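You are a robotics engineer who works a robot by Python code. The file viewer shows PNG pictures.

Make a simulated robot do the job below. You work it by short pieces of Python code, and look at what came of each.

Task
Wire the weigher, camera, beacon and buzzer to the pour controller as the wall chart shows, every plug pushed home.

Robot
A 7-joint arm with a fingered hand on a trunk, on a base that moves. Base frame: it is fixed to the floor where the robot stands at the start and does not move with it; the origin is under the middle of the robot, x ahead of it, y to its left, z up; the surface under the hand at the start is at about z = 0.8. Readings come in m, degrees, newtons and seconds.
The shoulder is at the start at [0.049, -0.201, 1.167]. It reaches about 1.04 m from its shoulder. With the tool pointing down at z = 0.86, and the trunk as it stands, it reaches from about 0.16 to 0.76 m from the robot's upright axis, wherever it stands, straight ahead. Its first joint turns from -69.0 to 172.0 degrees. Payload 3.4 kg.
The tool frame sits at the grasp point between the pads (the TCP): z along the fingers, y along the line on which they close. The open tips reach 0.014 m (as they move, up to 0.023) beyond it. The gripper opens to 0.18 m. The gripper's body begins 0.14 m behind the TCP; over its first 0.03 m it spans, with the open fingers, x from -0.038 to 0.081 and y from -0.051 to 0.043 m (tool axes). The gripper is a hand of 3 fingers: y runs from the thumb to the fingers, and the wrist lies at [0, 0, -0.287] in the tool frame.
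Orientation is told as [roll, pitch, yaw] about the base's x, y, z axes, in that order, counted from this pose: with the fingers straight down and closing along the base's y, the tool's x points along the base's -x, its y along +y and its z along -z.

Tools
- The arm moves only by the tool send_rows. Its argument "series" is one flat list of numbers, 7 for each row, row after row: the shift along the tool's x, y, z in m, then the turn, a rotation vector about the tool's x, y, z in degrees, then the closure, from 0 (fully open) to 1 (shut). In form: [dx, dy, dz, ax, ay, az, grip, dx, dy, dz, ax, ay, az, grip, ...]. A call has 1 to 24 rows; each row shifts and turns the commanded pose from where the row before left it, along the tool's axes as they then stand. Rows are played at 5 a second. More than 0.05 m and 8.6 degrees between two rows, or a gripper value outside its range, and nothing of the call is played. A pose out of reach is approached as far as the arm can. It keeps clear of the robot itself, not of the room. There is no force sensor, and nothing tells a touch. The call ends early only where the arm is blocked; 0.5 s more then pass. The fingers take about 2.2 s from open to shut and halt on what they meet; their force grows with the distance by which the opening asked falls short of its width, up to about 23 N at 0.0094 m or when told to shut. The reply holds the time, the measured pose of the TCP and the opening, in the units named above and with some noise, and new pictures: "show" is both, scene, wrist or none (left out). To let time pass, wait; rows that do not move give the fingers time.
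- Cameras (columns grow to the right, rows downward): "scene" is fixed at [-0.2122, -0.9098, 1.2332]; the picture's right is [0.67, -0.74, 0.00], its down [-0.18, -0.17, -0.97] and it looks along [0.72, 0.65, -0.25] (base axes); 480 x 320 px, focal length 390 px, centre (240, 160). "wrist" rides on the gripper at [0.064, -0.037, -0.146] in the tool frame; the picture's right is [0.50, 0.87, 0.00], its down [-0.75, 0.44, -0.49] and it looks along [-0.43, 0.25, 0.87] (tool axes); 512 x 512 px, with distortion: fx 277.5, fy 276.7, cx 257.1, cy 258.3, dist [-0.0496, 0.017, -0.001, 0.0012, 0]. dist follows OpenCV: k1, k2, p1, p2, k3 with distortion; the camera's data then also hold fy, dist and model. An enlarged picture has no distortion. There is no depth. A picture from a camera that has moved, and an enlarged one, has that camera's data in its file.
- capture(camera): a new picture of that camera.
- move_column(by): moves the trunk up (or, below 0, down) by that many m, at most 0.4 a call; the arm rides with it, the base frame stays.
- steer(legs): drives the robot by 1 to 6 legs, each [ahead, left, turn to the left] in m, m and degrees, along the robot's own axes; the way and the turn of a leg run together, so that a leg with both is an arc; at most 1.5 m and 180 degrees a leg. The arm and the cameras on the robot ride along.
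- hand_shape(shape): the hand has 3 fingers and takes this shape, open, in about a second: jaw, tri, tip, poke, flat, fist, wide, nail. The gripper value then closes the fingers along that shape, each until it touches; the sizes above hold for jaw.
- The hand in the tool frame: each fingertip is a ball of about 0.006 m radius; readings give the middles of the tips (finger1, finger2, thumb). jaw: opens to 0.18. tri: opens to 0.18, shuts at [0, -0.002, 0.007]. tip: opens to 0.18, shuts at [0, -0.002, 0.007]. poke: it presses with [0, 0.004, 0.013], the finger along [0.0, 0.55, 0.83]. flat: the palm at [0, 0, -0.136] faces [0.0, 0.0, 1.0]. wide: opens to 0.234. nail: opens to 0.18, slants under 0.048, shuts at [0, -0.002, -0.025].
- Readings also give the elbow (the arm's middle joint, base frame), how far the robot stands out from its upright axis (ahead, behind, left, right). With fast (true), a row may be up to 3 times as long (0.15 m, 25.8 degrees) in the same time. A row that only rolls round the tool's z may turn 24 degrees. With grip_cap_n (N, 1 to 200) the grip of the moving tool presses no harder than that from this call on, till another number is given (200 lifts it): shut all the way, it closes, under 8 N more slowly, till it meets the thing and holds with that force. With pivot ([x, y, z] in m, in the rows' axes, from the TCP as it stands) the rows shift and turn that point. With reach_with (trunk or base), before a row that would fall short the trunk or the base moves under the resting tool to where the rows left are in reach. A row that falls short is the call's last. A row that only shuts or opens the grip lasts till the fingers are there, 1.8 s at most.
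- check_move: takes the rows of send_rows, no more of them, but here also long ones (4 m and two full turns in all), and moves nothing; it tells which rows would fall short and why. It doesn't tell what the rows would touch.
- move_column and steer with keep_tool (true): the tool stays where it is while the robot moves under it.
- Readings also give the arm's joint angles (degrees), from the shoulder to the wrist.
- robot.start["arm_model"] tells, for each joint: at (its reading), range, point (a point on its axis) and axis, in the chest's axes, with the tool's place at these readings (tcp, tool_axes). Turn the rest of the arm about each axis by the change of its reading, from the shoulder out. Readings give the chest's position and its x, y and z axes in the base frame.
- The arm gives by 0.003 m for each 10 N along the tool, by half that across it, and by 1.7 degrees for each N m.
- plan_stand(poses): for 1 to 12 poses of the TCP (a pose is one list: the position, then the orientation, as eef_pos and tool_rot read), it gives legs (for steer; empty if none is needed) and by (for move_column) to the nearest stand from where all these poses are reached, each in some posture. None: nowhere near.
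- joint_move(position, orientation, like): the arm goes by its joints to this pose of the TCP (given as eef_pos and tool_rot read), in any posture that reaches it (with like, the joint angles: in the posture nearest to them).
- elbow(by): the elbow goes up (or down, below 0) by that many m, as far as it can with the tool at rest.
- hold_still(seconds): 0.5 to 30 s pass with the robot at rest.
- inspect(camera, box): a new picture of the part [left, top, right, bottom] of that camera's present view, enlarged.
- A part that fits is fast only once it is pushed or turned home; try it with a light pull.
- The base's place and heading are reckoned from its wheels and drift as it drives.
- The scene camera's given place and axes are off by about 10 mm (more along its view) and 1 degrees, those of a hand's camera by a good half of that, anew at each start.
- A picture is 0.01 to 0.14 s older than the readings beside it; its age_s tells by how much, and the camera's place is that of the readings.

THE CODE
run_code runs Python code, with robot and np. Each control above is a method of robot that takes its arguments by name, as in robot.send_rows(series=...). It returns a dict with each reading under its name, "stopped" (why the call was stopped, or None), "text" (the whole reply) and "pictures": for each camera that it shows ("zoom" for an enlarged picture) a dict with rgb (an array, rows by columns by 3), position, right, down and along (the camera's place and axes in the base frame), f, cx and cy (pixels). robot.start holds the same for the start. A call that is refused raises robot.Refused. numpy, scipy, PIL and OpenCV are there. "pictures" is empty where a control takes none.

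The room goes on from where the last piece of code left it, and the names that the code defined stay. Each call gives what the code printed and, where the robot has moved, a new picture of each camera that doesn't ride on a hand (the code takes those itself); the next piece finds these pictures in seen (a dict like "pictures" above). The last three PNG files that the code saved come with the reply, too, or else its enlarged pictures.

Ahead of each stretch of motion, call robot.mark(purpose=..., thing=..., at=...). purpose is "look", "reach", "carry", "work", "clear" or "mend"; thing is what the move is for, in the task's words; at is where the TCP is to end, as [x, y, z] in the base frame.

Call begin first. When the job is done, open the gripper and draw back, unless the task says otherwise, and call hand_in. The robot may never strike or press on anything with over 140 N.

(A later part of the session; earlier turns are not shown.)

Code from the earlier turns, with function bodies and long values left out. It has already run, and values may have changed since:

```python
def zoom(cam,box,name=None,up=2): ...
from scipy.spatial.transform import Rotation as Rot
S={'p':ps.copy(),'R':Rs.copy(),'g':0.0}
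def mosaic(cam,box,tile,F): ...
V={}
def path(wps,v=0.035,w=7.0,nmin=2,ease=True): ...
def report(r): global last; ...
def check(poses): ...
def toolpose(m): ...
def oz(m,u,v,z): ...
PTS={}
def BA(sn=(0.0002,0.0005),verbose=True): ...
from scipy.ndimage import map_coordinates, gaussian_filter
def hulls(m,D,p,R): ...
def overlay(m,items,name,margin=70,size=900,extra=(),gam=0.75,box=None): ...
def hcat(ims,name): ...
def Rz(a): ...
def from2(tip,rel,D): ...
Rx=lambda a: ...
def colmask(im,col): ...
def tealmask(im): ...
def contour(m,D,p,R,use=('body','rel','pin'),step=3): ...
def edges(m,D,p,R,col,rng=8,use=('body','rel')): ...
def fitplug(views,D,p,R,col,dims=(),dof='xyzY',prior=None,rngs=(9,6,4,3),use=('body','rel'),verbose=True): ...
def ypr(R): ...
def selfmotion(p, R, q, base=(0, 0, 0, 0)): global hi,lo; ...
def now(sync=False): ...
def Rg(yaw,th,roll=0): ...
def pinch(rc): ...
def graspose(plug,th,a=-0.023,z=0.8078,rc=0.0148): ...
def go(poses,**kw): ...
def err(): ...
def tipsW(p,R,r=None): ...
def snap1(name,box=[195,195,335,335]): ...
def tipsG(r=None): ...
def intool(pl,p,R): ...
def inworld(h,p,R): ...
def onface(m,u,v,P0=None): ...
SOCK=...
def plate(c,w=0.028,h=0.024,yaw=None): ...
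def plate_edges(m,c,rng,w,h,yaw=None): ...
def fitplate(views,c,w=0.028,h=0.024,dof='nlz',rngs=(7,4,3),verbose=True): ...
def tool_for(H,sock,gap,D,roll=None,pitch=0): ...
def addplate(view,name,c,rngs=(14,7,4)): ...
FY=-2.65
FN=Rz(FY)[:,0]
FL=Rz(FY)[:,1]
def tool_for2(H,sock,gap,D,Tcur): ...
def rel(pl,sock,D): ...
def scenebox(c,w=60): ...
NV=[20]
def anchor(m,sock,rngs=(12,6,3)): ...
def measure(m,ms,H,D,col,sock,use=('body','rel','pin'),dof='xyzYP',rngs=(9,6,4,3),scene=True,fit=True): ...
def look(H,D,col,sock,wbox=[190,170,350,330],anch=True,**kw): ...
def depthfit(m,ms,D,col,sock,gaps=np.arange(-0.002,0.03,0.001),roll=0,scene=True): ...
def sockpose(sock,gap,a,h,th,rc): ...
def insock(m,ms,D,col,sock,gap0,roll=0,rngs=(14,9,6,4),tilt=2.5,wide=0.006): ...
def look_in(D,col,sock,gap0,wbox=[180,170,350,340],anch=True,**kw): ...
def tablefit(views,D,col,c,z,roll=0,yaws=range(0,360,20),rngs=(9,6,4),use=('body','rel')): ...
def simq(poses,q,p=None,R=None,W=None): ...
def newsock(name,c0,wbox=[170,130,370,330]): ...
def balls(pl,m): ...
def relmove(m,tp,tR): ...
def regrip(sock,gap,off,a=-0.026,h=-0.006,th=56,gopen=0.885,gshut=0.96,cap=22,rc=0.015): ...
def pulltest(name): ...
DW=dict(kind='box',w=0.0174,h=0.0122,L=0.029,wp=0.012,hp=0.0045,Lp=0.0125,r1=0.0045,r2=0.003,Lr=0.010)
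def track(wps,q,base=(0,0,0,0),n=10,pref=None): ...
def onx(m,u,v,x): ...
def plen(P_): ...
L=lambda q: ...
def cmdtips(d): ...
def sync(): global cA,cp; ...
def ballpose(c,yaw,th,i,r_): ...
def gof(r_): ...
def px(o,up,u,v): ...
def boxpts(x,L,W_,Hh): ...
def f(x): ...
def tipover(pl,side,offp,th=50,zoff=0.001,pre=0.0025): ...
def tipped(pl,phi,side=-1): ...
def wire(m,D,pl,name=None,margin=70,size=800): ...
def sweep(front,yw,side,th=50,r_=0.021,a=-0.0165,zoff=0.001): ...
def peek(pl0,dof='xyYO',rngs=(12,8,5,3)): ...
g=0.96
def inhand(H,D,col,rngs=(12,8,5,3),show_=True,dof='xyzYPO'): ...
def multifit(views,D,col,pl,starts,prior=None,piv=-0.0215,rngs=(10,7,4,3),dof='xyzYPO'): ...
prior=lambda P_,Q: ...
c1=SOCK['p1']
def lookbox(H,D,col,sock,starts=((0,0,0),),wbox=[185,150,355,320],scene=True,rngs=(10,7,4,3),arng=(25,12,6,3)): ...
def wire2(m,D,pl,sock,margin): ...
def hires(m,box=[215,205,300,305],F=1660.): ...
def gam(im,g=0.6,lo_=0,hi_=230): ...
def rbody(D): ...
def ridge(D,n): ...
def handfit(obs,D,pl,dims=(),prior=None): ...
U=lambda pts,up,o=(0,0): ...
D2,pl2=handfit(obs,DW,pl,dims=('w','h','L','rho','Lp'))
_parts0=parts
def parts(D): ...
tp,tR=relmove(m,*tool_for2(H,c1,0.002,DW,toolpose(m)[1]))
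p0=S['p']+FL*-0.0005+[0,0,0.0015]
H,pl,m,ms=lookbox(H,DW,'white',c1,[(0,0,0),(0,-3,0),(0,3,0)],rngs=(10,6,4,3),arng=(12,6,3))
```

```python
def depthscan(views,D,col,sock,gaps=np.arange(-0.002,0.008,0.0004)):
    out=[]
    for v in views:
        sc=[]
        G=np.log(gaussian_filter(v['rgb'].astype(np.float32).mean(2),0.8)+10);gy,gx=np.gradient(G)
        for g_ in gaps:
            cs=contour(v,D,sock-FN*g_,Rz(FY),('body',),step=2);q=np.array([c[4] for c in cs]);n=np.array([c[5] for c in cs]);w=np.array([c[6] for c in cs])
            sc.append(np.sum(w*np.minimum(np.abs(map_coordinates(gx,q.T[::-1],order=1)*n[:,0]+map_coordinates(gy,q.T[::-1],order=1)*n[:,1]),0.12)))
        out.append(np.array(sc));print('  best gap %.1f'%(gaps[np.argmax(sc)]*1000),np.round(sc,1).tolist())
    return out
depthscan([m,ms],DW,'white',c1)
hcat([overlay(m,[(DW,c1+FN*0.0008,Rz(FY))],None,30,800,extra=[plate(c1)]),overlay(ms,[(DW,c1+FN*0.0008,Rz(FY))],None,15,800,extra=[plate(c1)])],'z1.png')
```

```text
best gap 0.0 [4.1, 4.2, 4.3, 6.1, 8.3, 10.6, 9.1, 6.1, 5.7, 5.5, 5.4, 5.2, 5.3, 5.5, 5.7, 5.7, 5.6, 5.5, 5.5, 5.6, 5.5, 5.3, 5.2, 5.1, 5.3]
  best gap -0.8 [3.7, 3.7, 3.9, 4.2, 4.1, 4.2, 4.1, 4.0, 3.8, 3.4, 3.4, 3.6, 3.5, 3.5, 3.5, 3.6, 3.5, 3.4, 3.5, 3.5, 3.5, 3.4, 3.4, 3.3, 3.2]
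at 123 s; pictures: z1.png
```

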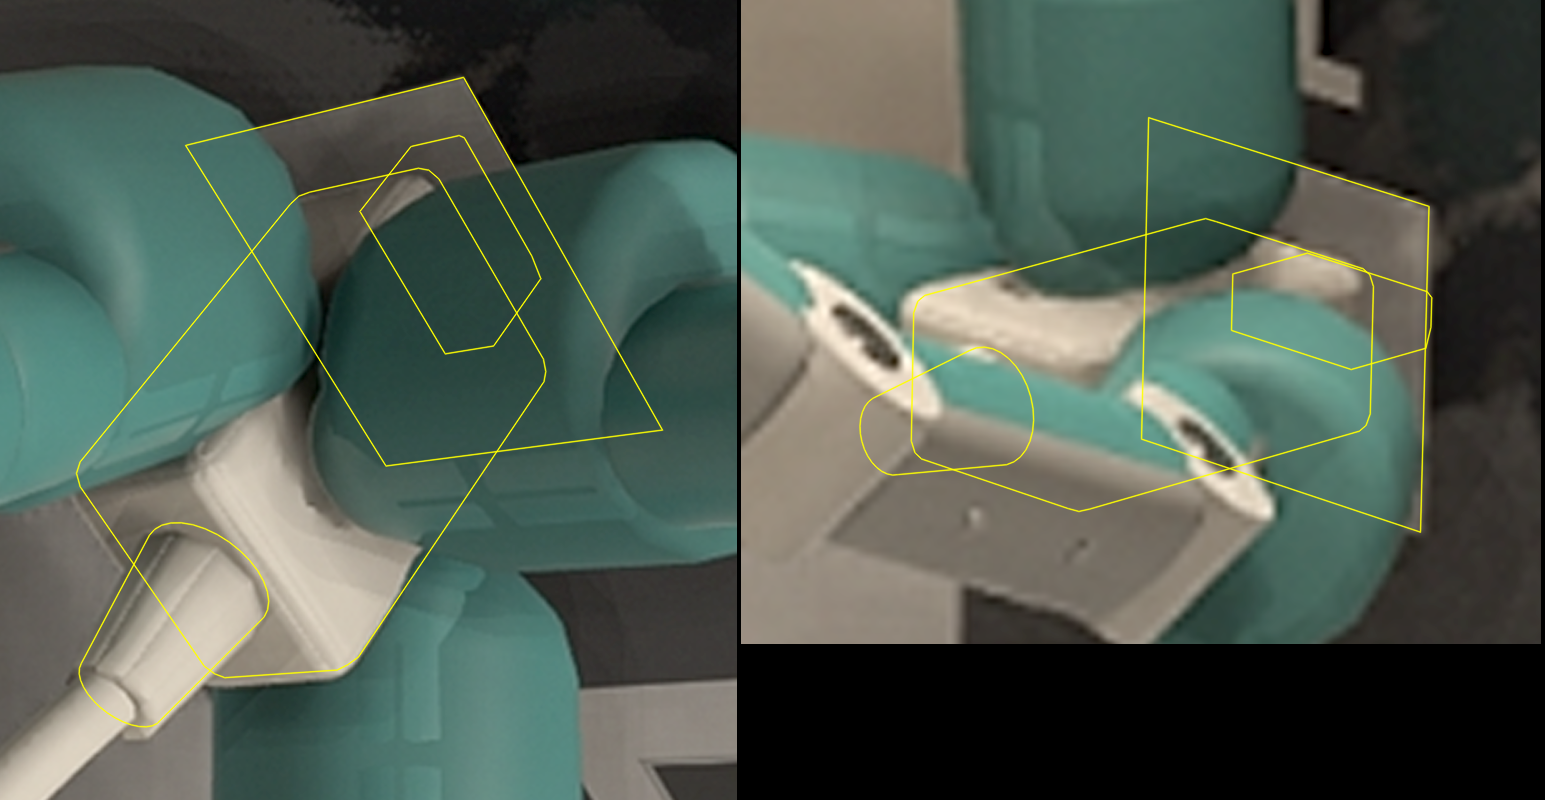

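```python
def lookdepth(D,col,sock,wbox=[185,170,345,330]):
    NV[0]+=1;m=snap1('w%d'%NV[0],wbox);anchor(m,sock,(12,6,3));print('view',NV[0],'anchored-cmd',np.round((toolpose(m)[0]-S['p'])*1000,2))
    ms=mosaic('scene',scenebox(sock-FN*0.01),60,2340.);V['s%d'%NV[0]]=ms;sc=depthscan([m,ms],D,col,sock,np.arange(-0.002,0.004,0.0002))
    g_=np.arange(-0.002,0.004,0.0002)[np.argmax(sc[0])];pl=(sock-FN*g_,Rz(FY));balls(pl,m)
    hcat([overlay(m,[(D,*pl)],None,30,700,extra=[plate(sock)]),overlay(ms,[(D,*pl)],None,15,700,extra=[plate(sock)])],'z1.png');return m,ms
r=go([(S['p']+FN*d,S['R'],g) for d in(0.0012,0.0025)]);tipsG()
m,ms=lookdepth(DW,'white',c1)
```

```text
t 124.2 pos [0.6992, -0.0768, 0.8569] err mm [-8.2  1.2  1.9] rot err [0.09 0.35 0.09] w 0.0195 stopped None
  tips [[0.0, 0.0003, 0.0008], [-0.0132, 0.0076, 0.0065], [0.0001, -0.013, 0.006]] q [55.9, 20.9, -64.2, 86.7, 1.0, -67.1, 125.3] elbow [0.2039, -0.3095, 0.9421] chest [-0.111, -0.0029, 1.1694]
   r [ 0.3 15.2 13. ] z [0.8 6.5 6. ] tang [0.3 0.  0.1]
anchor shift mm [ 0.03  1.42 -0.06] edges [ 4  0  0 21] med 0.06
view 55 anchored-cmd [-8.34  3.89  0.81]
  best gap -0.2 [4.1, 4.1, 4.0, 4.0, 4.2, 5.1, 6.1, 6.8, 8.6, 10.2, 10.2, 9.1, 8.4, 6.3, 5.8, 5.6, 5.5, 5.3, 5.3, 5.2, 5.1, 5.0, 5.0, 5.0, 5.1, 5.3, 5.4, 5.4, 5.4, 5.4]
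  best gap -0.6 [3.7, 3.7, 3.8, 3.8, 3.9, 4.0, 4.1, 4.2, 4.2, 4.1, 4.1, 4.0, 4.0, 4.1, 4.1, 4.0, 3.7, 3.5, 3.3, 3.4, 3.3, 3.4, 3.5, 3.5, 3.4, 3.4, 3.3, 3.4, 3.5, 3.5]
  balls (fwd,left,up) [[-20.1, 1.0, 11.8], [-19.2, -12.1, 2.5], [-19.2, 12.4, 3.2]]
at 124 s; pictures: scene, z1.png
```

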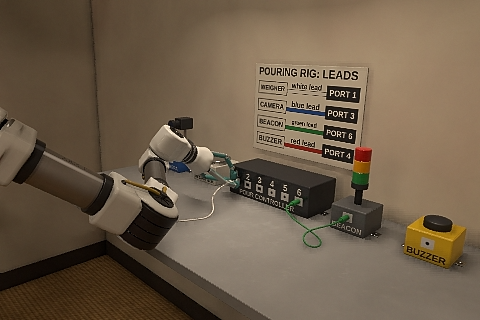

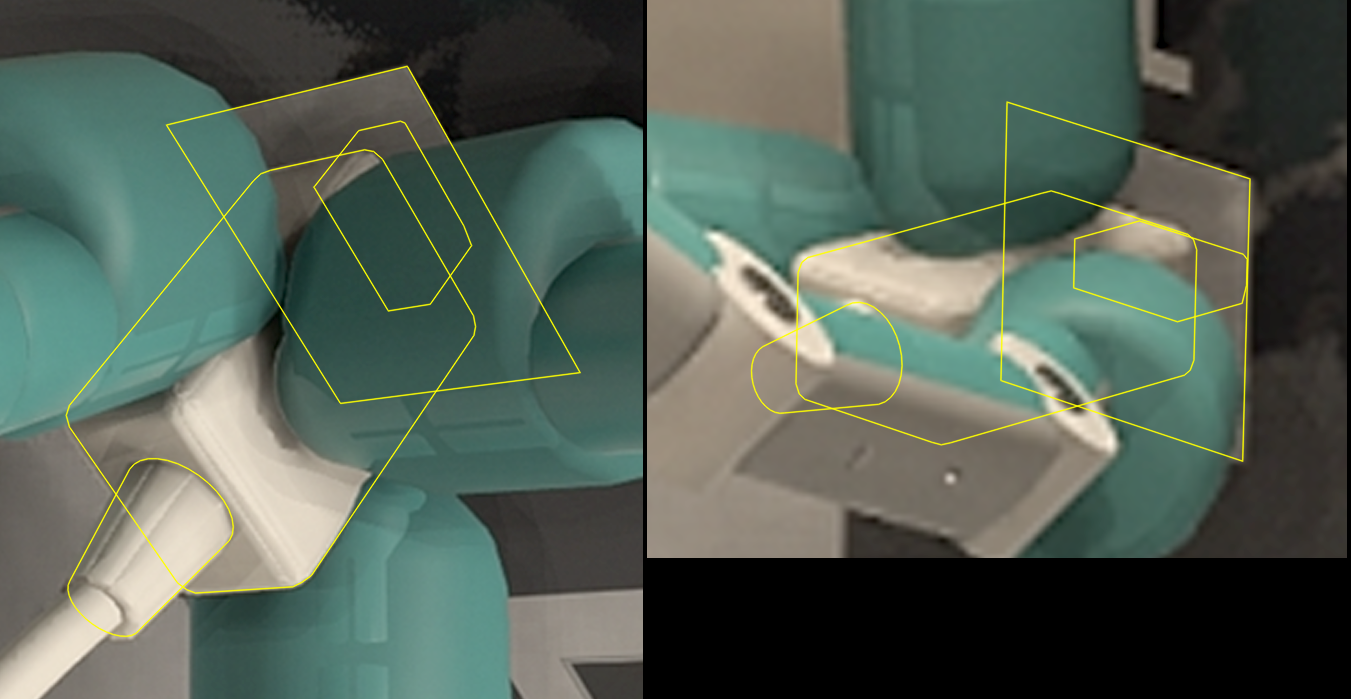

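```python
def pulltest(name,load):
    robot.mark(purpose='work',thing='light pull on the '+name,at=(S['p']-FN*(load+0.003)).tolist())
    p0=S['p'].copy();g_=S['g']
    r=go([(p0-FN*d,S['R'],g_) for d in(load*0.5,load,load,load,load+0.0015,load+0.003)],grip_cap_n=4);tipsG();return r
pulltest('white plug in port 1',0.0075)
m,ms=lookdepth(DW,'white',c1)
zoom('scene',[130,185,235,255],'z2.png')
```

```text
t 125.8 pos [0.6969, -0.0756, 0.8557] err mm [-0.   2.   0.7] rot err [ 0.14  0.11 -0.05] w 0.0182 stopped None
  tips [[0.0062, 0.0039, 0.0053], [-0.0134, 0.0092, 0.0058], [-0.0001, -0.0136, 0.0061]] q [55.2, 21.3, -63.9, 88.0, 0.1, -67.5, 125.7] elbow [0.198, -0.3131, 0.9376] chest [-0.1073, -0.0028, 1.1692]
   r [ 7.3 16.3 13.6] z [5.3 5.8 6.1] tang [ 0.3 -1.3 -0.1]
anchor shift mm [ 0.09  0.5  -1.43] edges [ 5  0  7 15] med 0.62
view 56 anchored-cmd [ 0.48  1.21 -0.78]
  best gap 2.4 [2.1, 2.1, 2.1, 2.1, 2.1, 2.1, 2.3, 2.3, 2.5, 2.7, 2.6, 2.9, 3.8, 3.8, 3.1, 3.3, 2.7, 2.5, 2.7, 3.0, 2.9, 3.5, 4.7, 4.7, 4.4, 4.2, 3.0, 3.4, 4.0, 4.4]
  best gap 0.2 [4.4, 4.4, 4.4, 4.5, 4.5, 4.6, 4.7, 4.8, 4.9, 4.9, 5.0, 5.0, 4.9, 4.9, 4.9, 4.9, 4.8, 4.8, 4.7, 4.3, 4.2, 4.1, 4.0, 4.0, 4.0, 4.0, 4.0, 3.9, 3.9, 3.9]
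  balls (fwd,left,up) [[-11.4, -1.1, 14.0], [-18.4, -15.8, 1.8], [-18.3, 10.6, 1.2]]
at 126 s; pictures: scene, z1.png, z2.png
```

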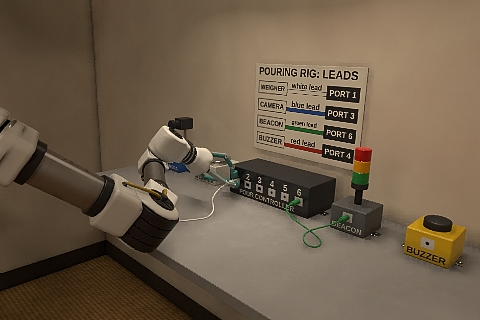

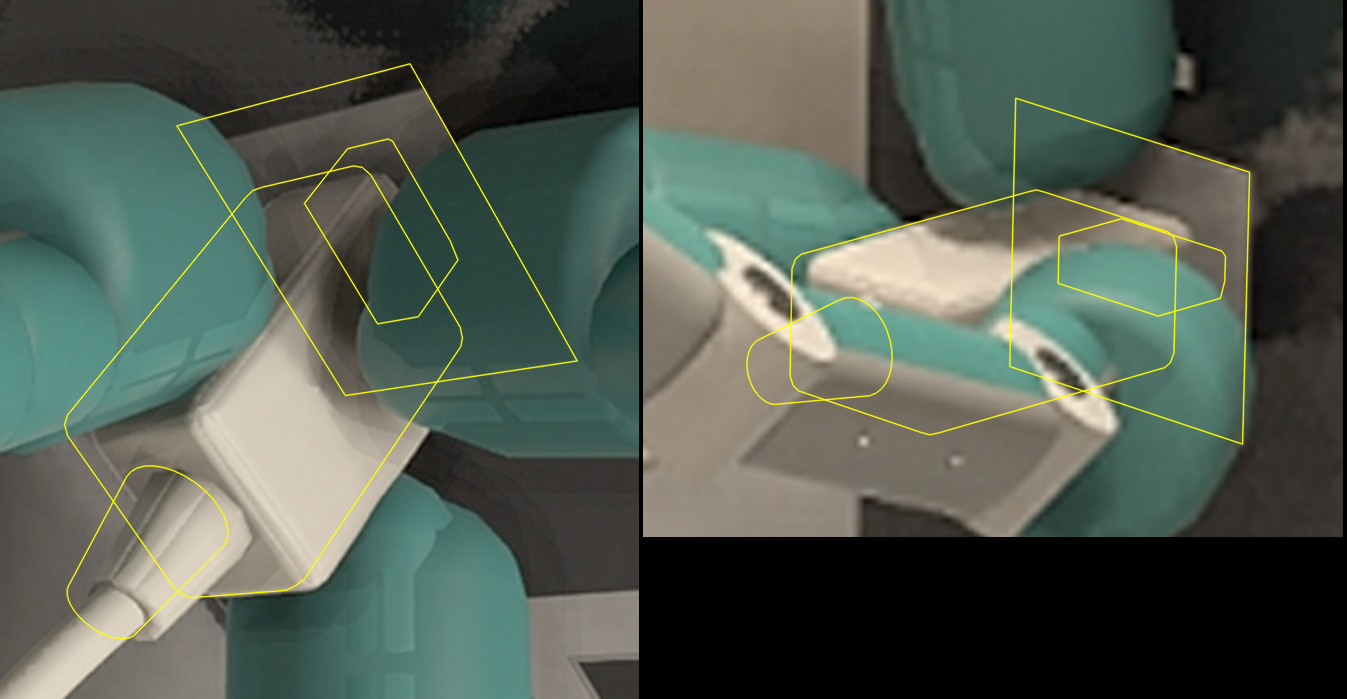

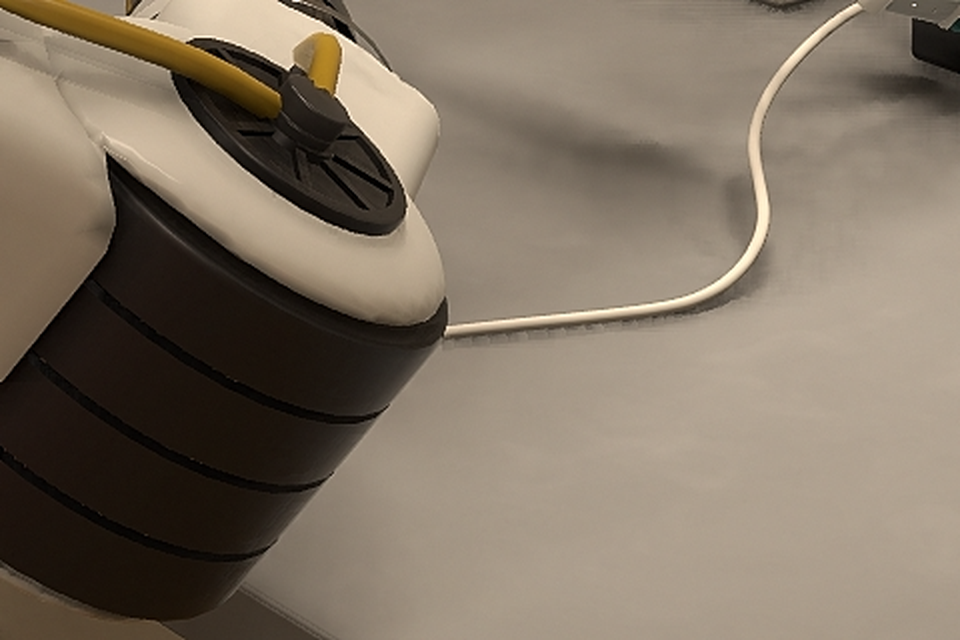

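```python
robot.mark(purpose='clear',thing='white plug in port 1',at=[0.60,-0.075,0.92])
ps_=[(S['p'],S['R'],0.87),(S['p'],S['R'],0.845)];S0=dict(S);S['g']=0.845
ps_+=path([(S['p']-FN*0.025+[0,0,0.03],Rg(FY,54),0.845),([0.60,-0.075,0.92],Rg(20,45),0.845)],v=0.03,w=6);S.update(S0)
r=go(ps_);r=robot.elbow(by=0.16);report(r)
ms=mosaic('scene',scenebox(c1-FN*0.01),60,2340.);V['sP1']=ms;depthscan([ms],DW,'white',c1,np.arange(-0.002,0.004,0.0002))
a=overlay(ms,[(DW,c1,Rz(FY))],'z1.png',20,700,extra=[plate(c1)])
zoom('scene',[120,185,225,255],'z2.png')
```

```text
t 129.0 pos [0.5999, -0.075, 0.9206] err mm [-0.1  0.   0.6] rot err [ 0.19  0.04 -0.03] w 0.0297 stopped None
  tips [[0.0167, 0.0103, 0.0067], [-0.0173, 0.0101, 0.007], [0.001, -0.0196, 0.0074]] q [59.6, 35.1, -56.8, 112.3, 35.2, -76.0, 103.1] elbow [0.1836, -0.3979, 0.9872] chest [-0.1087, -0.004, 1.1704]
t 130.6 pos [0.6002, -0.0752, 0.9203] err mm [ 0.2 -0.2  0.3] rot err [ 0.23  0.11 -0.07] w 0.0297 stopped None
  tips [[0.0167, 0.0103, 0.0067], [-0.0173, 0.0101, 0.007], [0.001, -0.0196, 0.0074]] q [91.1, 44.4, -97.8, 113.3, 42.1, -56.1, 125.6] elbow [0.2046, -0.4475, 1.1405] chest [-0.1085, -0.0043, 1.1703]
  best gap 1.0 [6.2, 6.3, 6.4, 6.4, 6.4, 6.4, 6.5, 6.5, 6.5, 6.6, 6.8, 7.0, 7.2, 7.4, 7.6, 7.7, 7.7, 7.7, 7.6, 7.4, 7.1, 6.6, 6.3, 6.1, 6.0, 5.9, 5.8, 5.8, 5.8, 5.8]
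z1.png origin 120 74 up 6.14
at 131 s; pictures: scene, z1.png, z2.png
```

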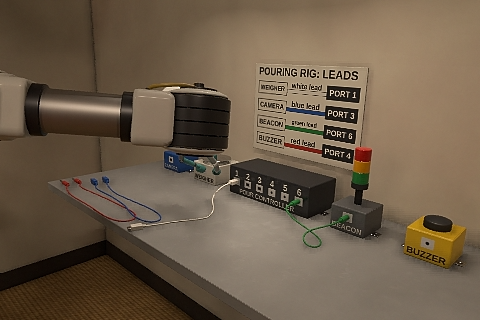

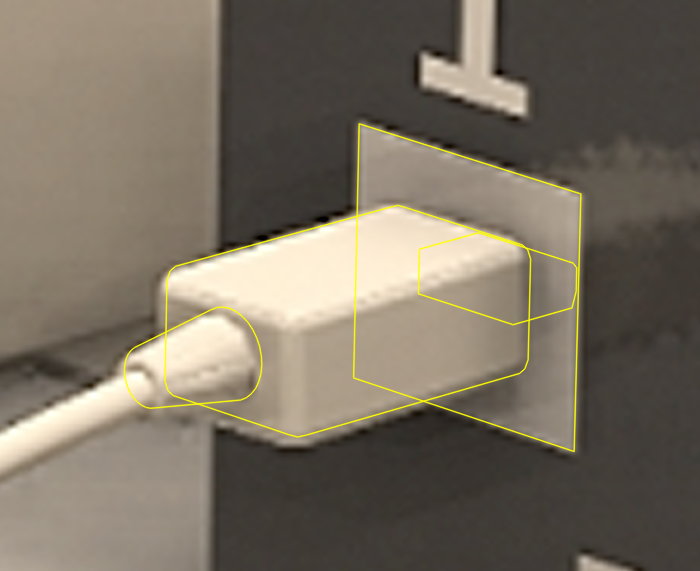

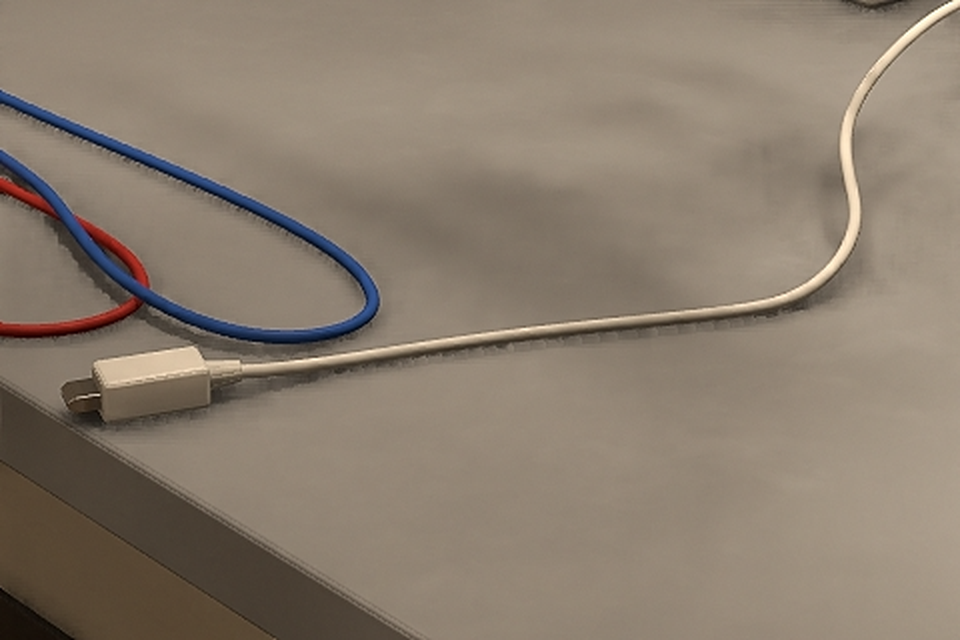

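```python
ms=mosaic('scene',[110,207,170,247],60,2340.);V['sWA']=ms
z_=Z0=robot.inspect(camera='scene',box=[120,185,225,255])['pictures']['zoom'];zz=dict(z_,cam='scene');zz['cx']-=0.5;zz['cy']-=0.5
c=oz(zz,151/2,367/2,0.8124);print(c)
wAf=tablefit([ms],DW,'white',c,0.8062,yaws=range(140,180,8),use=('body','pin','rel'),rngs=(7,5,3))
a=wire(ms,DW,wAf,margin=30,size=700)
wAu=tablefit([ms],DW,'white',c,0.8088,roll=90,yaws=range(140,180,8),use=('body','pin','rel'),rngs=(7,5,3))
hcat([a,wire(ms,DW,wAu,margin=30,size=700)],'z1.png')
cp=np.array(last['chest position']);cA=np.array(last['chest axes']).T
ya=ypr(wAf[1])[0];qn=np.array(last['joint angles'])
for th_ in(50,42):
  gp,gR=graspose(wAf,th_,a=-0.0215,z=0.804,rc=0.0165)
  W=[('mid',[0.45,-0.08,0.92],Rg(90,42)),('pickA',gp,gR),('mid',[0.5,0.0,0.9],Rg(80,45)),('weigher',[0.70,0.09,0.853],Rg(-2.6,56))]
  for base in [(0,0,0,0),(0,0,0.15,0),(0.1,0,0.15,0),(0,-0.15,0,0)]:
    print(th_,base);track(W,qn,np.array(base,float))
```

```text
[ 0.3286 -0.0846  0.8124]
table fit 73 [ 0.3163 -0.0761  0.8062] yaw 158.6
table fit 56 [ 0.3132 -0.0851  0.8088] yaw 173.3
50 (0, 0, 0, 0)
   mid      [ 94.  54. -88. 106. 118. -59.  14.] err 0.000 sv 0.071 [ 0.16 -0.5   1.16]
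   pickA    [  82.   30.  -87.   77.  126. -102.  -49.] err 0.000 sv 0.108 [ 0.25 -0.37  1.09]
   mid      [ 89.  45. -88. 104. 106. -47.  30.] err 0.000 sv 0.085 [ 0.2  -0.45  1.14]
   weigher  [ 68.   3. -81.  70.   7. -70. 139.] err 0.000 sv 0.065 [ 0.25 -0.19  0.99]
50 (0, 0, 0.15, 0)
   mid      [ 83.  50. -95.  99. 114. -48.   4.] err 0.000 sv 0.056 [ 0.17 -0.48  1.26]
   pickA    [ 71.  20. -90.  58. 117. -98. -63.] err 0.000 sv 0.073 [ 0.25 -0.31  1.17]
   mid      [ 76.  41. -90.  95. 101. -39.  21.] err 0.000 sv 0.070 [ 0.2  -0.43  1.21]
   weigher  [ 51.  -7. -65.  45. -18. -51. 138.] err 0.000 sv 0.052 [ 0.19 -0.13  1.06]
50 (0.1, 0, 0.15, 0)
   mid      [  86.   60. -104.  120.  104.  -38.   15.] err 0.000 sv 0.056 [ 0.22 -0.52  1.28]
   pickA    [ 70.  34. -95.  87. 118. -86. -51.] err 0.000 sv 0.081 [ 0.31 -0.39  1.17]
   mid      [ 73.  51. -95. 116.  82. -33.  39.] err 0.000 sv 0.061 [ 0.25 -0.48  1.21]
   weigher  [ 38.  -0. -64.  71. -24. -65. 135.] err 0.000 sv 0.062 [ 0.23 -0.17  1.  ]
50 (0, -0.15, 0, 0)
   mid      [ 94.  38. -91. 106. 108. -51.  31.] err 0.000 sv 0.072 [ 0.23 -0.57  1.16]
   pickA    [ 80.  13. -83.  68. 124. -99. -41.] err 0.000 sv 0.092 [ 0.28 -0.41  1.07]
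   mid      [ 89.  28. -90.  99.  93. -44.  48.] err 0.000 sv 0.076 [ 0.26 -0.51  1.13]
   weigher  [ 73. -23. -89.  34.  12. -60. 143.] err 0.008 sv 0.050 [ 0.22 -0.17  1.04]
42 (0, 0, 0, 0)
   mid      [ 94.  54. -88. 106. 118. -59.  14.] err 0.000 sv 0.071 [ 0.16 -0.5   1.16]
   pickA    [ 84.  33. -88.  87. 121. -97. -44.] err 0.000 sv 0.109 [ 0.24 -0.39  1.1 ]
   mid      [ 89.  45. -88. 104. 105. -48.  31.] err 0.000 sv 0.085 [ 0.2  -0.45  1.13]
   weigher  [ 67.   3. -80.  70.   6. -70. 139.] err 0.000 sv 0.066 [ 0.25 -0.19  0.99]
42 (0, 0, 0.15, 0)
   mid      [ 83.  50. -95.  99. 114. -48.   4.] err 0.000 sv 0.056 [ 0.17 -0.48  1.26]
   pickA    [ 73.  26. -92.  73. 113. -90. -56.] err 0.000 sv 0.092 [ 0.24 -0.35  1.18]
   mid      [ 75.  41. -89.  95. 100. -40.  21.] err 0.000 sv 0.071 [ 0.2  -0.43  1.21]
   weigher  [ 51.  -7. -65.  45. -18. -51. 138.] err 0.000 sv 0.054 [ 0.18 -0.12  1.06]
42 (0.1, 0, 0.15, 0)
   mid      [  86.   60. -104.  120.  104.  -38.   15.] err 0.000 sv 0.056 [ 0.22 -0.52  1.28]
   pickA    [ 74.  37. -98.  98. 112. -79. -45.] err 0.000 sv 0.080 [ 0.31 -0.41  1.19]
   mid      [ 73.  51. -95. 116.  82. -33.  40.] err 0.000 sv 0.061 [ 0.25 -0.48  1.21]
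   weigher  [ 38.  -0. -64.  71. -24. -65. 135.] err 0.000 sv 0.061 [ 0.23 -0.17  1.  ]
42 (0, -0.15, 0, 0)
   mid      [ 94.  38. -91. 106. 108. -51.  31.] err 0.000 sv 0.072 [ 0.23 -0.57  1.16]
   pickA    [ 83.  16. -85.  78. 120. -93. -36.] err 0.000 sv 0.097 [ 0.28 -0.43  1.09]
   mid      [ 89.  28. -90.  99.  92. -44.  48.] err 0.000 sv 0.077 [ 0.26 -0.51  1.13]
   weigher  [ 73. -23. -88.  34.  12. -60. 143.] err 0.009 sv 0.050 [ 0.22 -0.17  1.04]
at 131 s; pictures: z1.png
```

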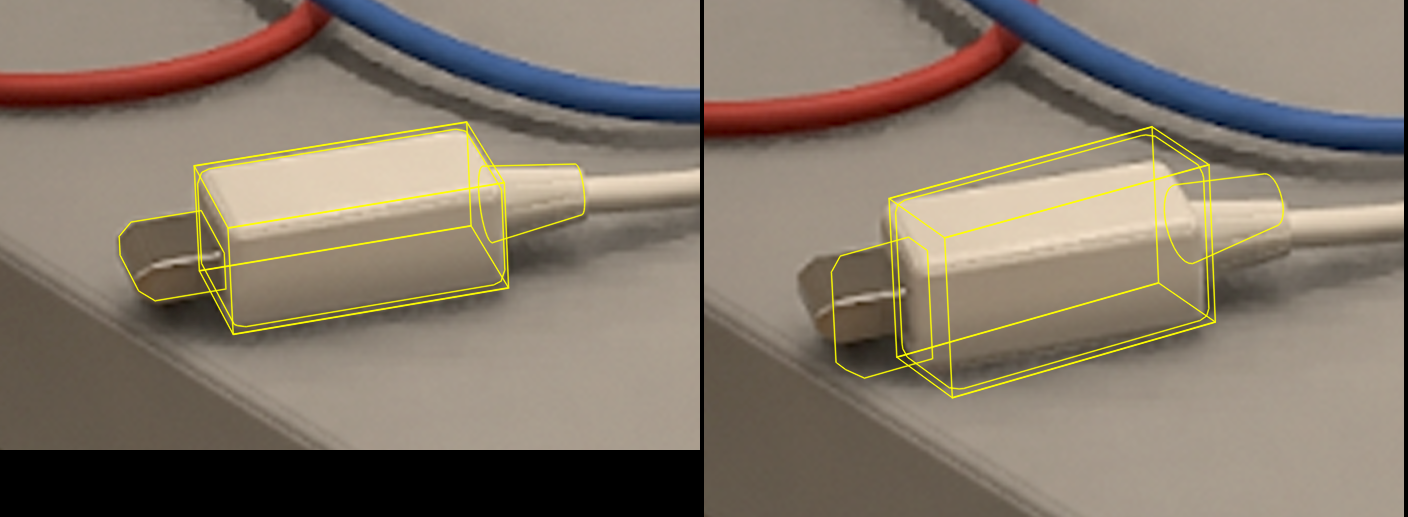

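```python
TH=50
gp,gR=graspose(wAf,TH,a=-0.0215,z=0.804,rc=0.0165);off=np.array([-0.0003,0.0015,0])
robot.mark(purpose='reach',thing='white lead, second plug',at=gp.tolist())
pre=gp-off+Rz(ya)@[-0.004,0,0.022]
ps_=path([([0.46,-0.08,0.91],Rg(90,44),gof(0.022)),(pre+[0.02,0,0.02],Rg(150,48),gof(0.022)),(pre,gR,gof(0.022))],v=0.035,w=8)
sq=simq(ps_+[(gp,gR,g)],last['joint angles'])
for q,pts in sq[::4]+sq[-1:]: print(np.round(q),np.round(pts[3],3))
r=go(ps_)
def tablelook(D,col,pl0,dof='xyY',rngs=(16,10,6,3),wbox=[180,170,350,340],dz=0.0008):
    NV[0]+=1;m=snap1('w%d'%NV[0],wbox);o=toolpose(m)[0]-S['p'];print('view',NV[0],'tool-cmd',np.round(o*1000,1))
    m['position']=m['position']-o+[0,0,dz]     # measure in the commanded frame
    _,*pl=fitplug([m],D,*pl0,col,dof=dof,use=('body','rel','pin'),rngs=rngs);return pl,m
pl,m=tablelook(DW,'white',[wAf[0]-off,wAf[1]]);wire(m,DW,pl,'z1.png',150)
```

```text
[ 92.  46. -98. 114.  44. -54. 123.] [ 0.198 -0.457  1.143]
[  98.   55. -102.  117.   73.  -37.   79.] [ 0.155 -0.5    1.173]
[ 97.  55. -94. 107. 116. -50.  20.] [ 0.154 -0.501  1.171]
[ 92.  48. -88.  94. 130. -74. -13.] [ 0.19  -0.467  1.154]
[ 89.  37. -88.  82. 131. -94. -37.] [ 0.233 -0.408  1.131]
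[  84.   30.  -90.   78.  128. -101.  -49.] [ 0.249 -0.371  1.1  ]
[  84.   30.  -90.   78.  128. -101.  -49.] [ 0.249 -0.371  1.1  ]
t 135.2 pos [0.3407, -0.0872, 0.8374] err mm [ 0.2 -0.2  0.5] rot err [ 0.06  0.07 -0.18] w 0.0314 stopped None
  tips [[0.0175, 0.0111, 0.0073], [-0.0181, 0.01, 0.0074], [0.0002, -0.0206, 0.0071]] q [85.6, 30.9, -88.8, 78.4, 129.5, -102.0, -47.7] elbow [0.2489, -0.3725, 1.1117] chest [-0.1081, -0.0042, 1.1714]
view 57 tool-cmd [-0.1  0.2 -0.8]
fit n [159] med 0.23 p [ 0.3176 -0.0761  0.8062] yaw 158.2 pitch(up) -0.0 roll 0.0 {}
z1.png origin -14 66 up 1.55
at 135 s; pictures: scene, z1.png
```

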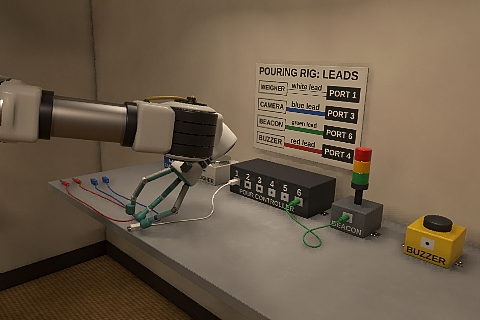

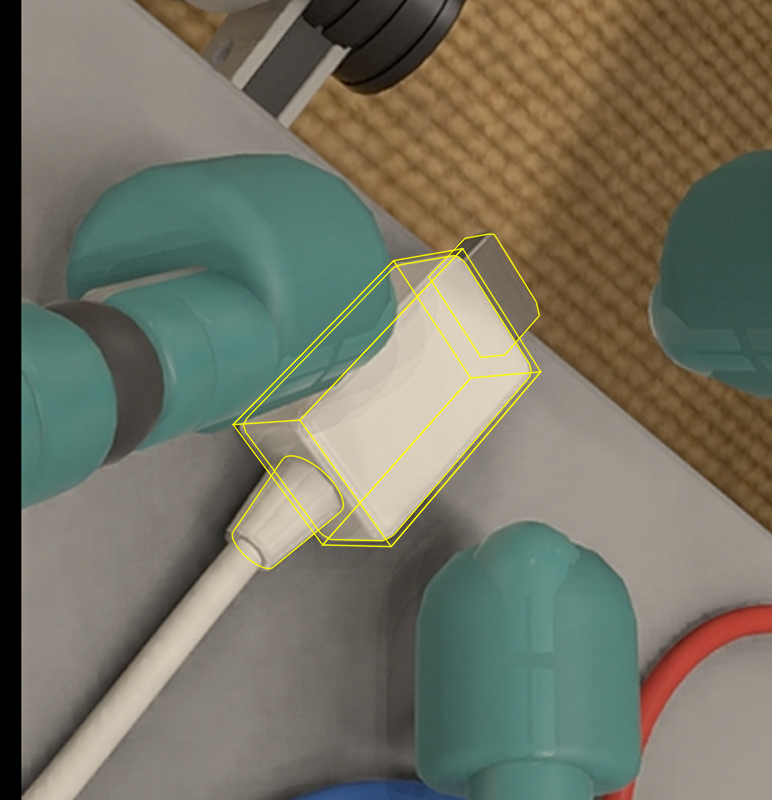

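```python
def pickbox(pl,D,col,th,thing,dest,shift=(0,0,0)):
    global g
    gp,gR=graspose(pl,th,a=-0.0215,z=0.8040,rc=0.0165);g=0.96
    r=go(path([(gp+[0,0,0.0012],gR,gof(0.0205))],v=0.008)+[(gp,gR,gof(0.017)),(gp,gR,g),(gp,gR,g)],grip_cap_n=7);tipsG()
    H=intool(pl,gp+[0,0,0.002],gR)
    robot.mark(purpose='carry',thing=thing,at=list(map(float,dest)))
    r=go(path([(gp+[0,0,0.012]+np.array(shift)*0.5,gR,g)],v=0.006));tipsG()
    r=go(path([(gp+[0,0,0.022]+np.array(shift),gR,g)],v=0.004),grip_cap_n=18);tipsG()
    NV[0]+=1;m=snap1('w%d'%NV[0],[195,190,335,330]);p,R=toolpose(m);tw=tipsW(p,R);midb=(tw[1]+tw[2])/2;yw=ypr(pl[1])[0]
    prior=lambda P_,Q:np.array([((midb-P_)@Q[:,1])/0.0004])
    pl=multifit([m],D,col,[midb+Rz(yw)@[0.0215,0,-0.0015],Rz(yw)],[(a_,b_,c_) for a_ in(-4,3) for b_ in(0,-7,-14) for c_ in(-6,4)],prior)
    print('balls',np.round((tw-pl[0])@pl[1]*1000,1).tolist());wire(m,D,pl,'z1.png');return intool(pl,p,R),pl,m
H,pl,m=pickbox(pl,DW,'white',TH,'white lead, second plug, to the weigher',[0.70,0.09,0.853],shift=(0.02,0,0))
```

```text
t 137.1 pos [0.3373, -0.0848, 0.8164] err mm [-0.5 -0.6  1.5] rot err [-0.11  0.11  0.26] w 0.0214 stopped None
  tips [[0.0061, 0.0045, 0.0033], [-0.0111, 0.0099, 0.0064], [-0.0004, -0.0138, 0.0053]] q [83.7, 30.3, -88.9, 77.7, 127.8, -101.0, -48.6] elbow [0.2478, -0.3646, 1.097] chest [-0.108, -0.005, 1.17]
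   r [ 7.6 14.9 13.8] z [3.3 6.4 5.3] tang [ 0.8 -3.  -0.4]
t 138.7 pos [0.3484, -0.0837, 0.8253] err mm [ 0.6  0.5 -1.6] rot err [0.06 0.07 0.22] w 0.0224 stopped None
  tips [[0.0094, 0.0063, 0.0045], [-0.0118, 0.0092, 0.0057], [-0.0006, -0.0162, 0.0063]] q [85.5, 29.3, -89.6, 75.7, 129.1, -101.9, -49.2] elbow [0.2548, -0.3596, 1.1057] chest [-0.1076, -0.0053, 1.1687]
   r [11.3 15.  16.2] z [4.5 5.7 6.3] tang [ 0.8 -2.1 -0.6]
t 140.3 pos [0.3568, -0.0835, 0.8352] err mm [-1.   0.7 -1.7] rot err [0.06 0.07 0.22] w 0.0181 stopped None
  tips [[0.0038, 0.0019, 0.0044], [-0.0099, 0.0096, 0.0074], [0.0007, -0.0126, 0.006]] q [86.1, 28.3, -88.9, 73.5, 129.3, -103.6, -49.4] elbow [0.2569, -0.3549, 1.1102] chest [-0.1075, -0.0053, 1.1687]
   r [ 4.2 13.8 12.6] z [4.4 7.4 6. ] tang [-0.3 -3.4  0.7]
  n 60 [ 0.3316 -0.0708  0.8151] [164.3 -10.5  -3.9]
  n 57 [ 0.3317 -0.0709  0.8153] [164.2 -10.6  -4.1]
  n 57 [ 0.3382 -0.0787  0.8286] [158.1 -14.5  -2.4]
  n 44 [ 0.3349 -0.0753  0.8229] [161.6 -11.9   8.1]
balls [[-24.5, 3.7, 17.4], [-27.2, -8.9, 7.9], [-26.9, 15.8, 9.0]]
z1.png origin 77 52 up 2.111
at 140 s; pictures: scene, z1.png
```

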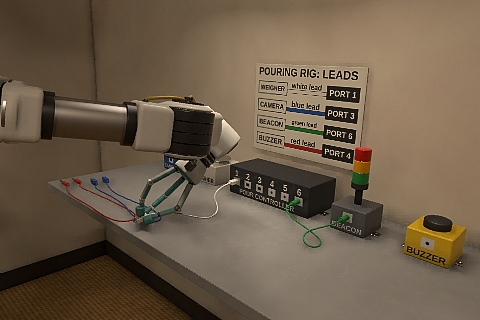

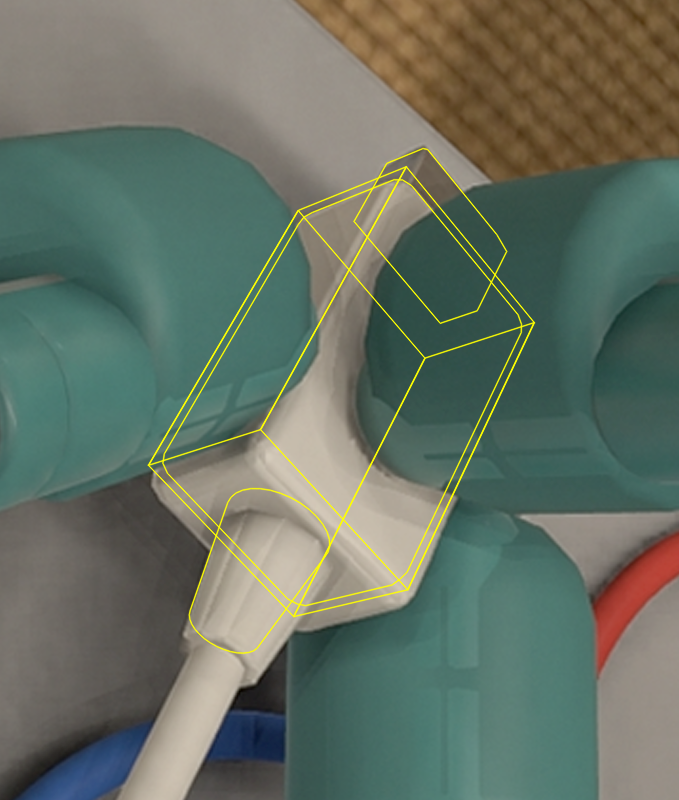

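```python
p,R=toolpose(m);tw=tipsW(p,R);midb=(tw[1]+tw[2])/2
ms=mosaic('scene',scenebox(midb),60,2340.)
def ballprior(midb):
    def pr(P_,Q):
        d=(midb-P_)@Q;return np.r_[np.repeat(d[1]/0.0012,12),np.repeat((d[2]-0.0015)/0.004,6)]
    return pr
pl=multifit([m,ms],DW,'white',[midb+Rz(162)@[0.0215,0,-0.0015],Rz(162)],[(a_,b_,c_) for a_ in(-3,3) for b_ in(-5,-12) for c_ in(-6,2)],ballprior(midb))
print('balls',np.round((tw-pl[0])@pl[1]*1000,1).tolist());hcat([wire(m,DW,pl,margin=40),wire(ms,DW,pl,margin=30)],'z1.png')
```

```text
n 71 [ 0.3342 -0.0753  0.8232] [163.2  -9.5 -16.6]
  n 68 [ 0.3339 -0.076   0.8254] [163.6  -7.3 -14.1]
  n 67 [ 0.3335 -0.076   0.8247] [164.6  -7.  -10.1]
  n 66 [ 0.335  -0.0741  0.8229] [160.1 -11.2   7.5]
balls [[-19.3, -2.1, 10.0], [-21.8, -12.3, -2.0], [-22.0, 11.5, 4.4]]
at 140 s; pictures: z1.png
```

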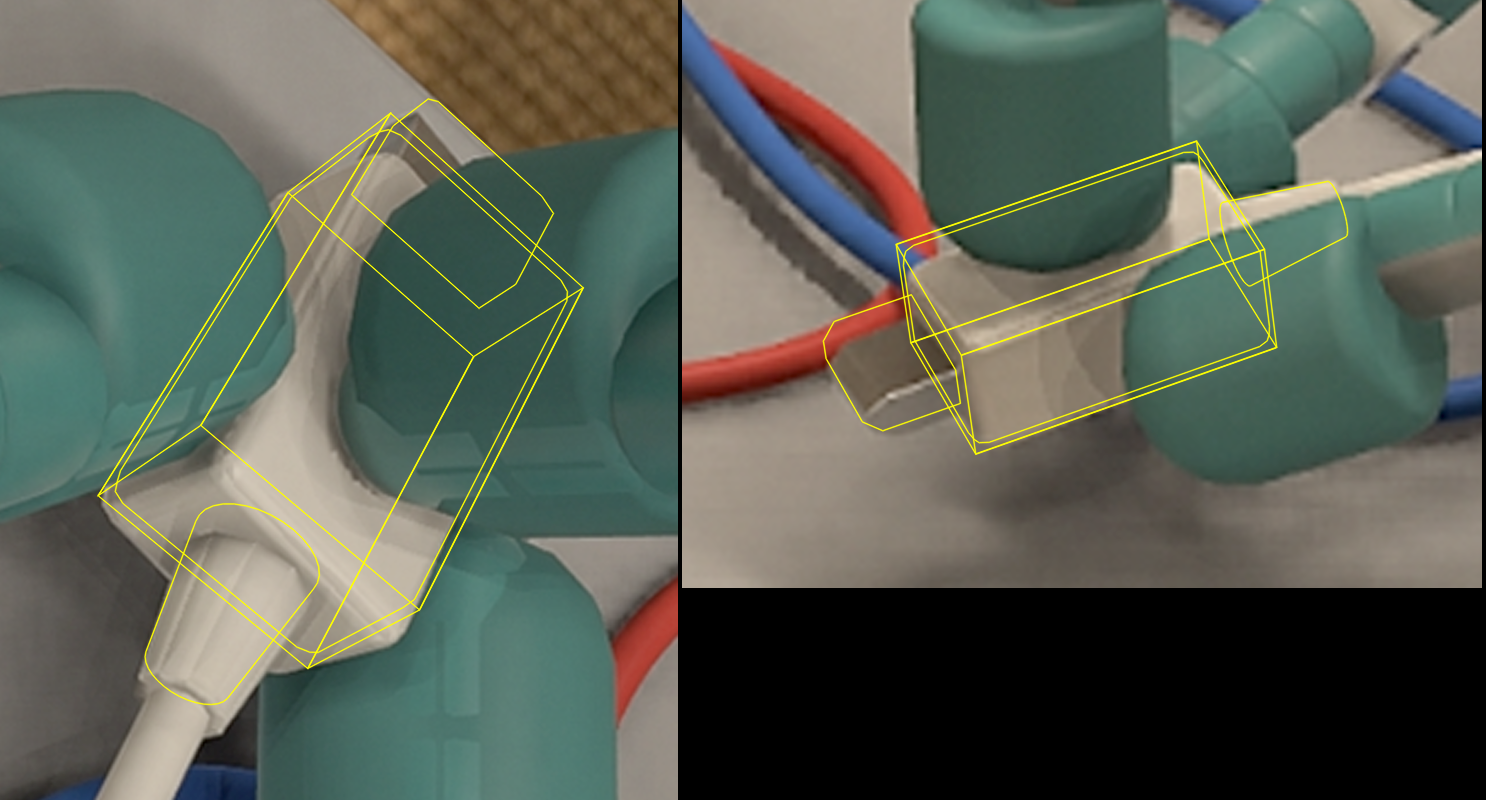

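```python
U2=lambda pts,o,up:np.array(pts,float)/up+o
o_,u_=(77,52),2.111
obs=[(m,'body',U2([(310,209),(340,193),(385,174),(455,500),(432,558),(415,596),(380,612),(310,630),(155,495),(175,520),(205,550)],o_,u_),0.8),(m,'reartop',U2([(265,465),(330,535),(395,600)],o_,u_),1.5),(m,'lefttop',U2([(390,187),(330,305)],o_,u_),2),(m,'pin',U2([(422,145),(395,160),(455,185)],o_,u_),1.2)]
_,pl=handfit(obs,DW,[midb+Rz(163)@[0.0215,0,-0.004],Rz(163)@Rot.from_euler('y',8,degrees=True).as_matrix()],prior=lambda P_,Q:np.repeat(((midb-P_)@Q[:,1])/0.001,4))
print(np.round(ypr(pl[1]),1),'balls',np.round((tw-pl[0])@pl[1]*1000,1).tolist());wire(m,DW,pl,'z1.png',40,700)
H=intool(pl,p,R)
cw=fitplate([V['s0']],np.r_[PTS['wH'][:2],0.8437],dof='lz');print(cw);SOCK['weigher']=cw
tp,tR=tool_for2(H,cw,0.014,DW,S['R']);tp=tp-[-0.0003,0.002,0];print(tp,np.degrees(np.arccos(-tR[2,2])))
ps_=path([([0.41,-0.06,0.87],Rg(135,47),g),([0.52,0.04,0.89],Rg(60,48),g),(tp+[-0.05,0.0,0.018],Rg(5,57),g),(tp,tR,g)],v=0.03,w=7)
sq=simq(ps_+[(tp+FN*0.03,tR,g)],last['joint angles'])
for q,pts in sq[::4]+sq[-1:]: print(np.round(q),np.round(pts[3],3))
print(len(ps_),check(ps_))
```

```text
res [-0.5, 1.3, 2.0, 0.2, 1.0, 0.5, -1.4, -1.0, -1.1, 0.6, 1.1, -0.1, -1.3, -1.3, 0.4, 0.1, -0.1, -3.7, -0.7, -0.2, -0.2, -0.2, -0.2]
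sd mm [0.35 0.42 0.59] deg(roll,pitch,yaw) [1.2 0.5 0.7] {}
[166.3 -11.   -4.2] balls [[-17.3, -0.1, 10.7], [-20.3, -12.5, 1.0], [-19.1, 12.1, 2.4]]
z1.png origin 101 78 up 2.053
plate n [44] med 0.13 [0.7267 0.0881 0.8441] off plane -0.26 size 28.00 24.00
[0.7267 0.0881 0.8441]
[0.6809 0.0888 0.8533] 60.5935748478222
[  86.   29.  -89.   73.  130. -103.  -48.] [ 0.256 -0.361  1.113]
[ 89.  35. -87.  79. 132. -87. -30.] [ 0.239 -0.399  1.134]
[ 91.  42. -90.  92. 128. -63.  -5.] [ 0.214 -0.437  1.146]
[  99.   44. -104.  108.  106.  -33.   37.] [ 0.205 -0.45   1.179]
[  91.   40. -104.  114.   43.  -37.  108.] [ 0.22  -0.428  1.134]
[ 81.  25. -98. 106.  20. -63. 138.] [ 0.255 -0.34   1.071]
[ 75.   9. -95.  84.  10. -76. 158.] [ 0.266 -0.234  1.03 ]
[ 75.   2. -95.  67.  10. -71. 161.] [ 0.267 -0.188  1.029]
27 every row is in reach
at 140 s; pictures: scene, z1.png
```

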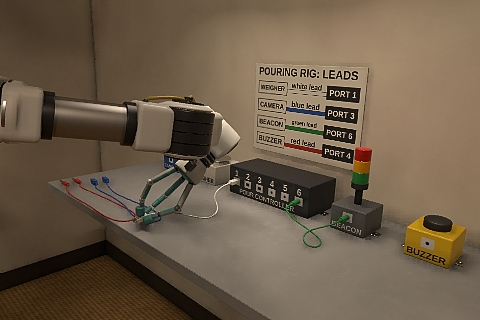

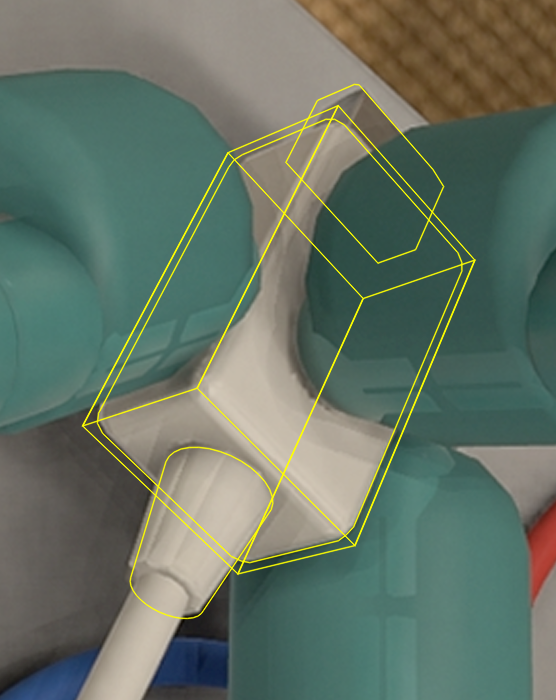

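```python
r=go(ps_);tipsG()
def lookbox(H,D,col,sock,starts=((0,0,0),),wbox=[185,150,355,320],scene=True,rngs=(10,7,4,3),arng=(25,12,6,3)):
    NV[0]+=1;m=snap1('w%d'%NV[0],wbox);anchor(m,sock,arng);p,R=toolpose(m);print('view',NV[0],'anchored-cmd',np.round((p-S['p'])*1000,2))
    pl=inworld(H,p,R);ms=mosaic('scene',scenebox(pl[0]),60,2340.);V['s%d'%NV[0]]=ms;print('predicted:',end=' ');rel(pl,sock,D)
    tw=tipsW(p,R);midb=(tw[1]+tw[2])/2
    pl=multifit([m,ms] if scene else [m],D,col,pl,starts,ballprior(midb),rngs=rngs);print('   fitted:',end=' ');rel(pl,sock,D);print('  balls',np.round((tw-pl[0])@pl[1]*1000,1).tolist())
    hcat([wire2(m,D,pl,sock,40),wire2(ms,D,pl,sock,25)],'z1.png');return intool(pl,p,R),pl,m,ms
H0=H
H,pl,m,ms=lookbox(H,DW,'white',cw,[(0,0,0),(-4,0,0),(-8,0,0),(-4,4,3),(-8,4,3),(-4,-4,3)])
```

```text
t 143.7 pos [0.5053, 0.0309, 0.8897] err mm [0.5 1.6 0. ] rot err [ 0.3   0.15 -0.06] w 0.017 stopped None
  tips [[0.0035, 0.0015, 0.004], [-0.01, 0.0091, 0.0071], [0.0007, -0.0126, 0.006]] q [103.2, 42.7, -112.1, 111.4, 93.0, -24.8, 55.9] elbow [0.2084, -0.4372, 1.1992] chest [-0.1081, -0.0038, 1.1704]
t 147.0 pos [0.6791, 0.0895, 0.8541] err mm [-1.8  0.7  0.8] rot err [ 0.16 -0.08 -0.03] w 0.0178 stopped None
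  tips [[0.0035, 0.0016, 0.0049], [-0.0102, 0.0089, 0.0067], [0.0, -0.0127, 0.0054]] q [67.9, 4.1, -86.6, 74.0, 1.8, -76.1, 156.2] elbow [0.2518, -0.1967, 0.9931] chest [-0.1076, -0.0012, 1.1702]
   r [ 3.8 13.5 12.7] z [4.9 6.7 5.4] tang [-0.4 -2.6  0. ]
anchor shift mm [ 0.44  2.05 -1.  ] edges [30  4 26 28] med 0.13
view 59 anchored-cmd [-1.94  1.79 -0.65]
predicted: tip in -15.6 left -0.2 up -0.6 | body gap 24.6 | dyaw 0.1 pitch 0.0 roll 0.3
  n 78 [0.7017 0.0886 0.8419] [-4.9 -2.7  6.1]
  n 78 [0.7017 0.0886 0.8419] [-4.9 -2.6  6.1]
  n 78 [0.7017 0.0886 0.8419] [-4.9 -2.6  6.2]
  n 77 [0.7017 0.0886 0.8419] [-4.9 -2.7  6.2]
   fitted: tip in -16.0 left -1.0 up -2.6 | body gap 25.0 | dyaw -2.3 pitch -2.7 roll 6.1
  balls [[-17.2, 0.8, 10.8], [-20.4, -12.1, 2.6], [-20.3, 11.8, 1.5]]
at 147 s; pictures: scene, z1.png
```

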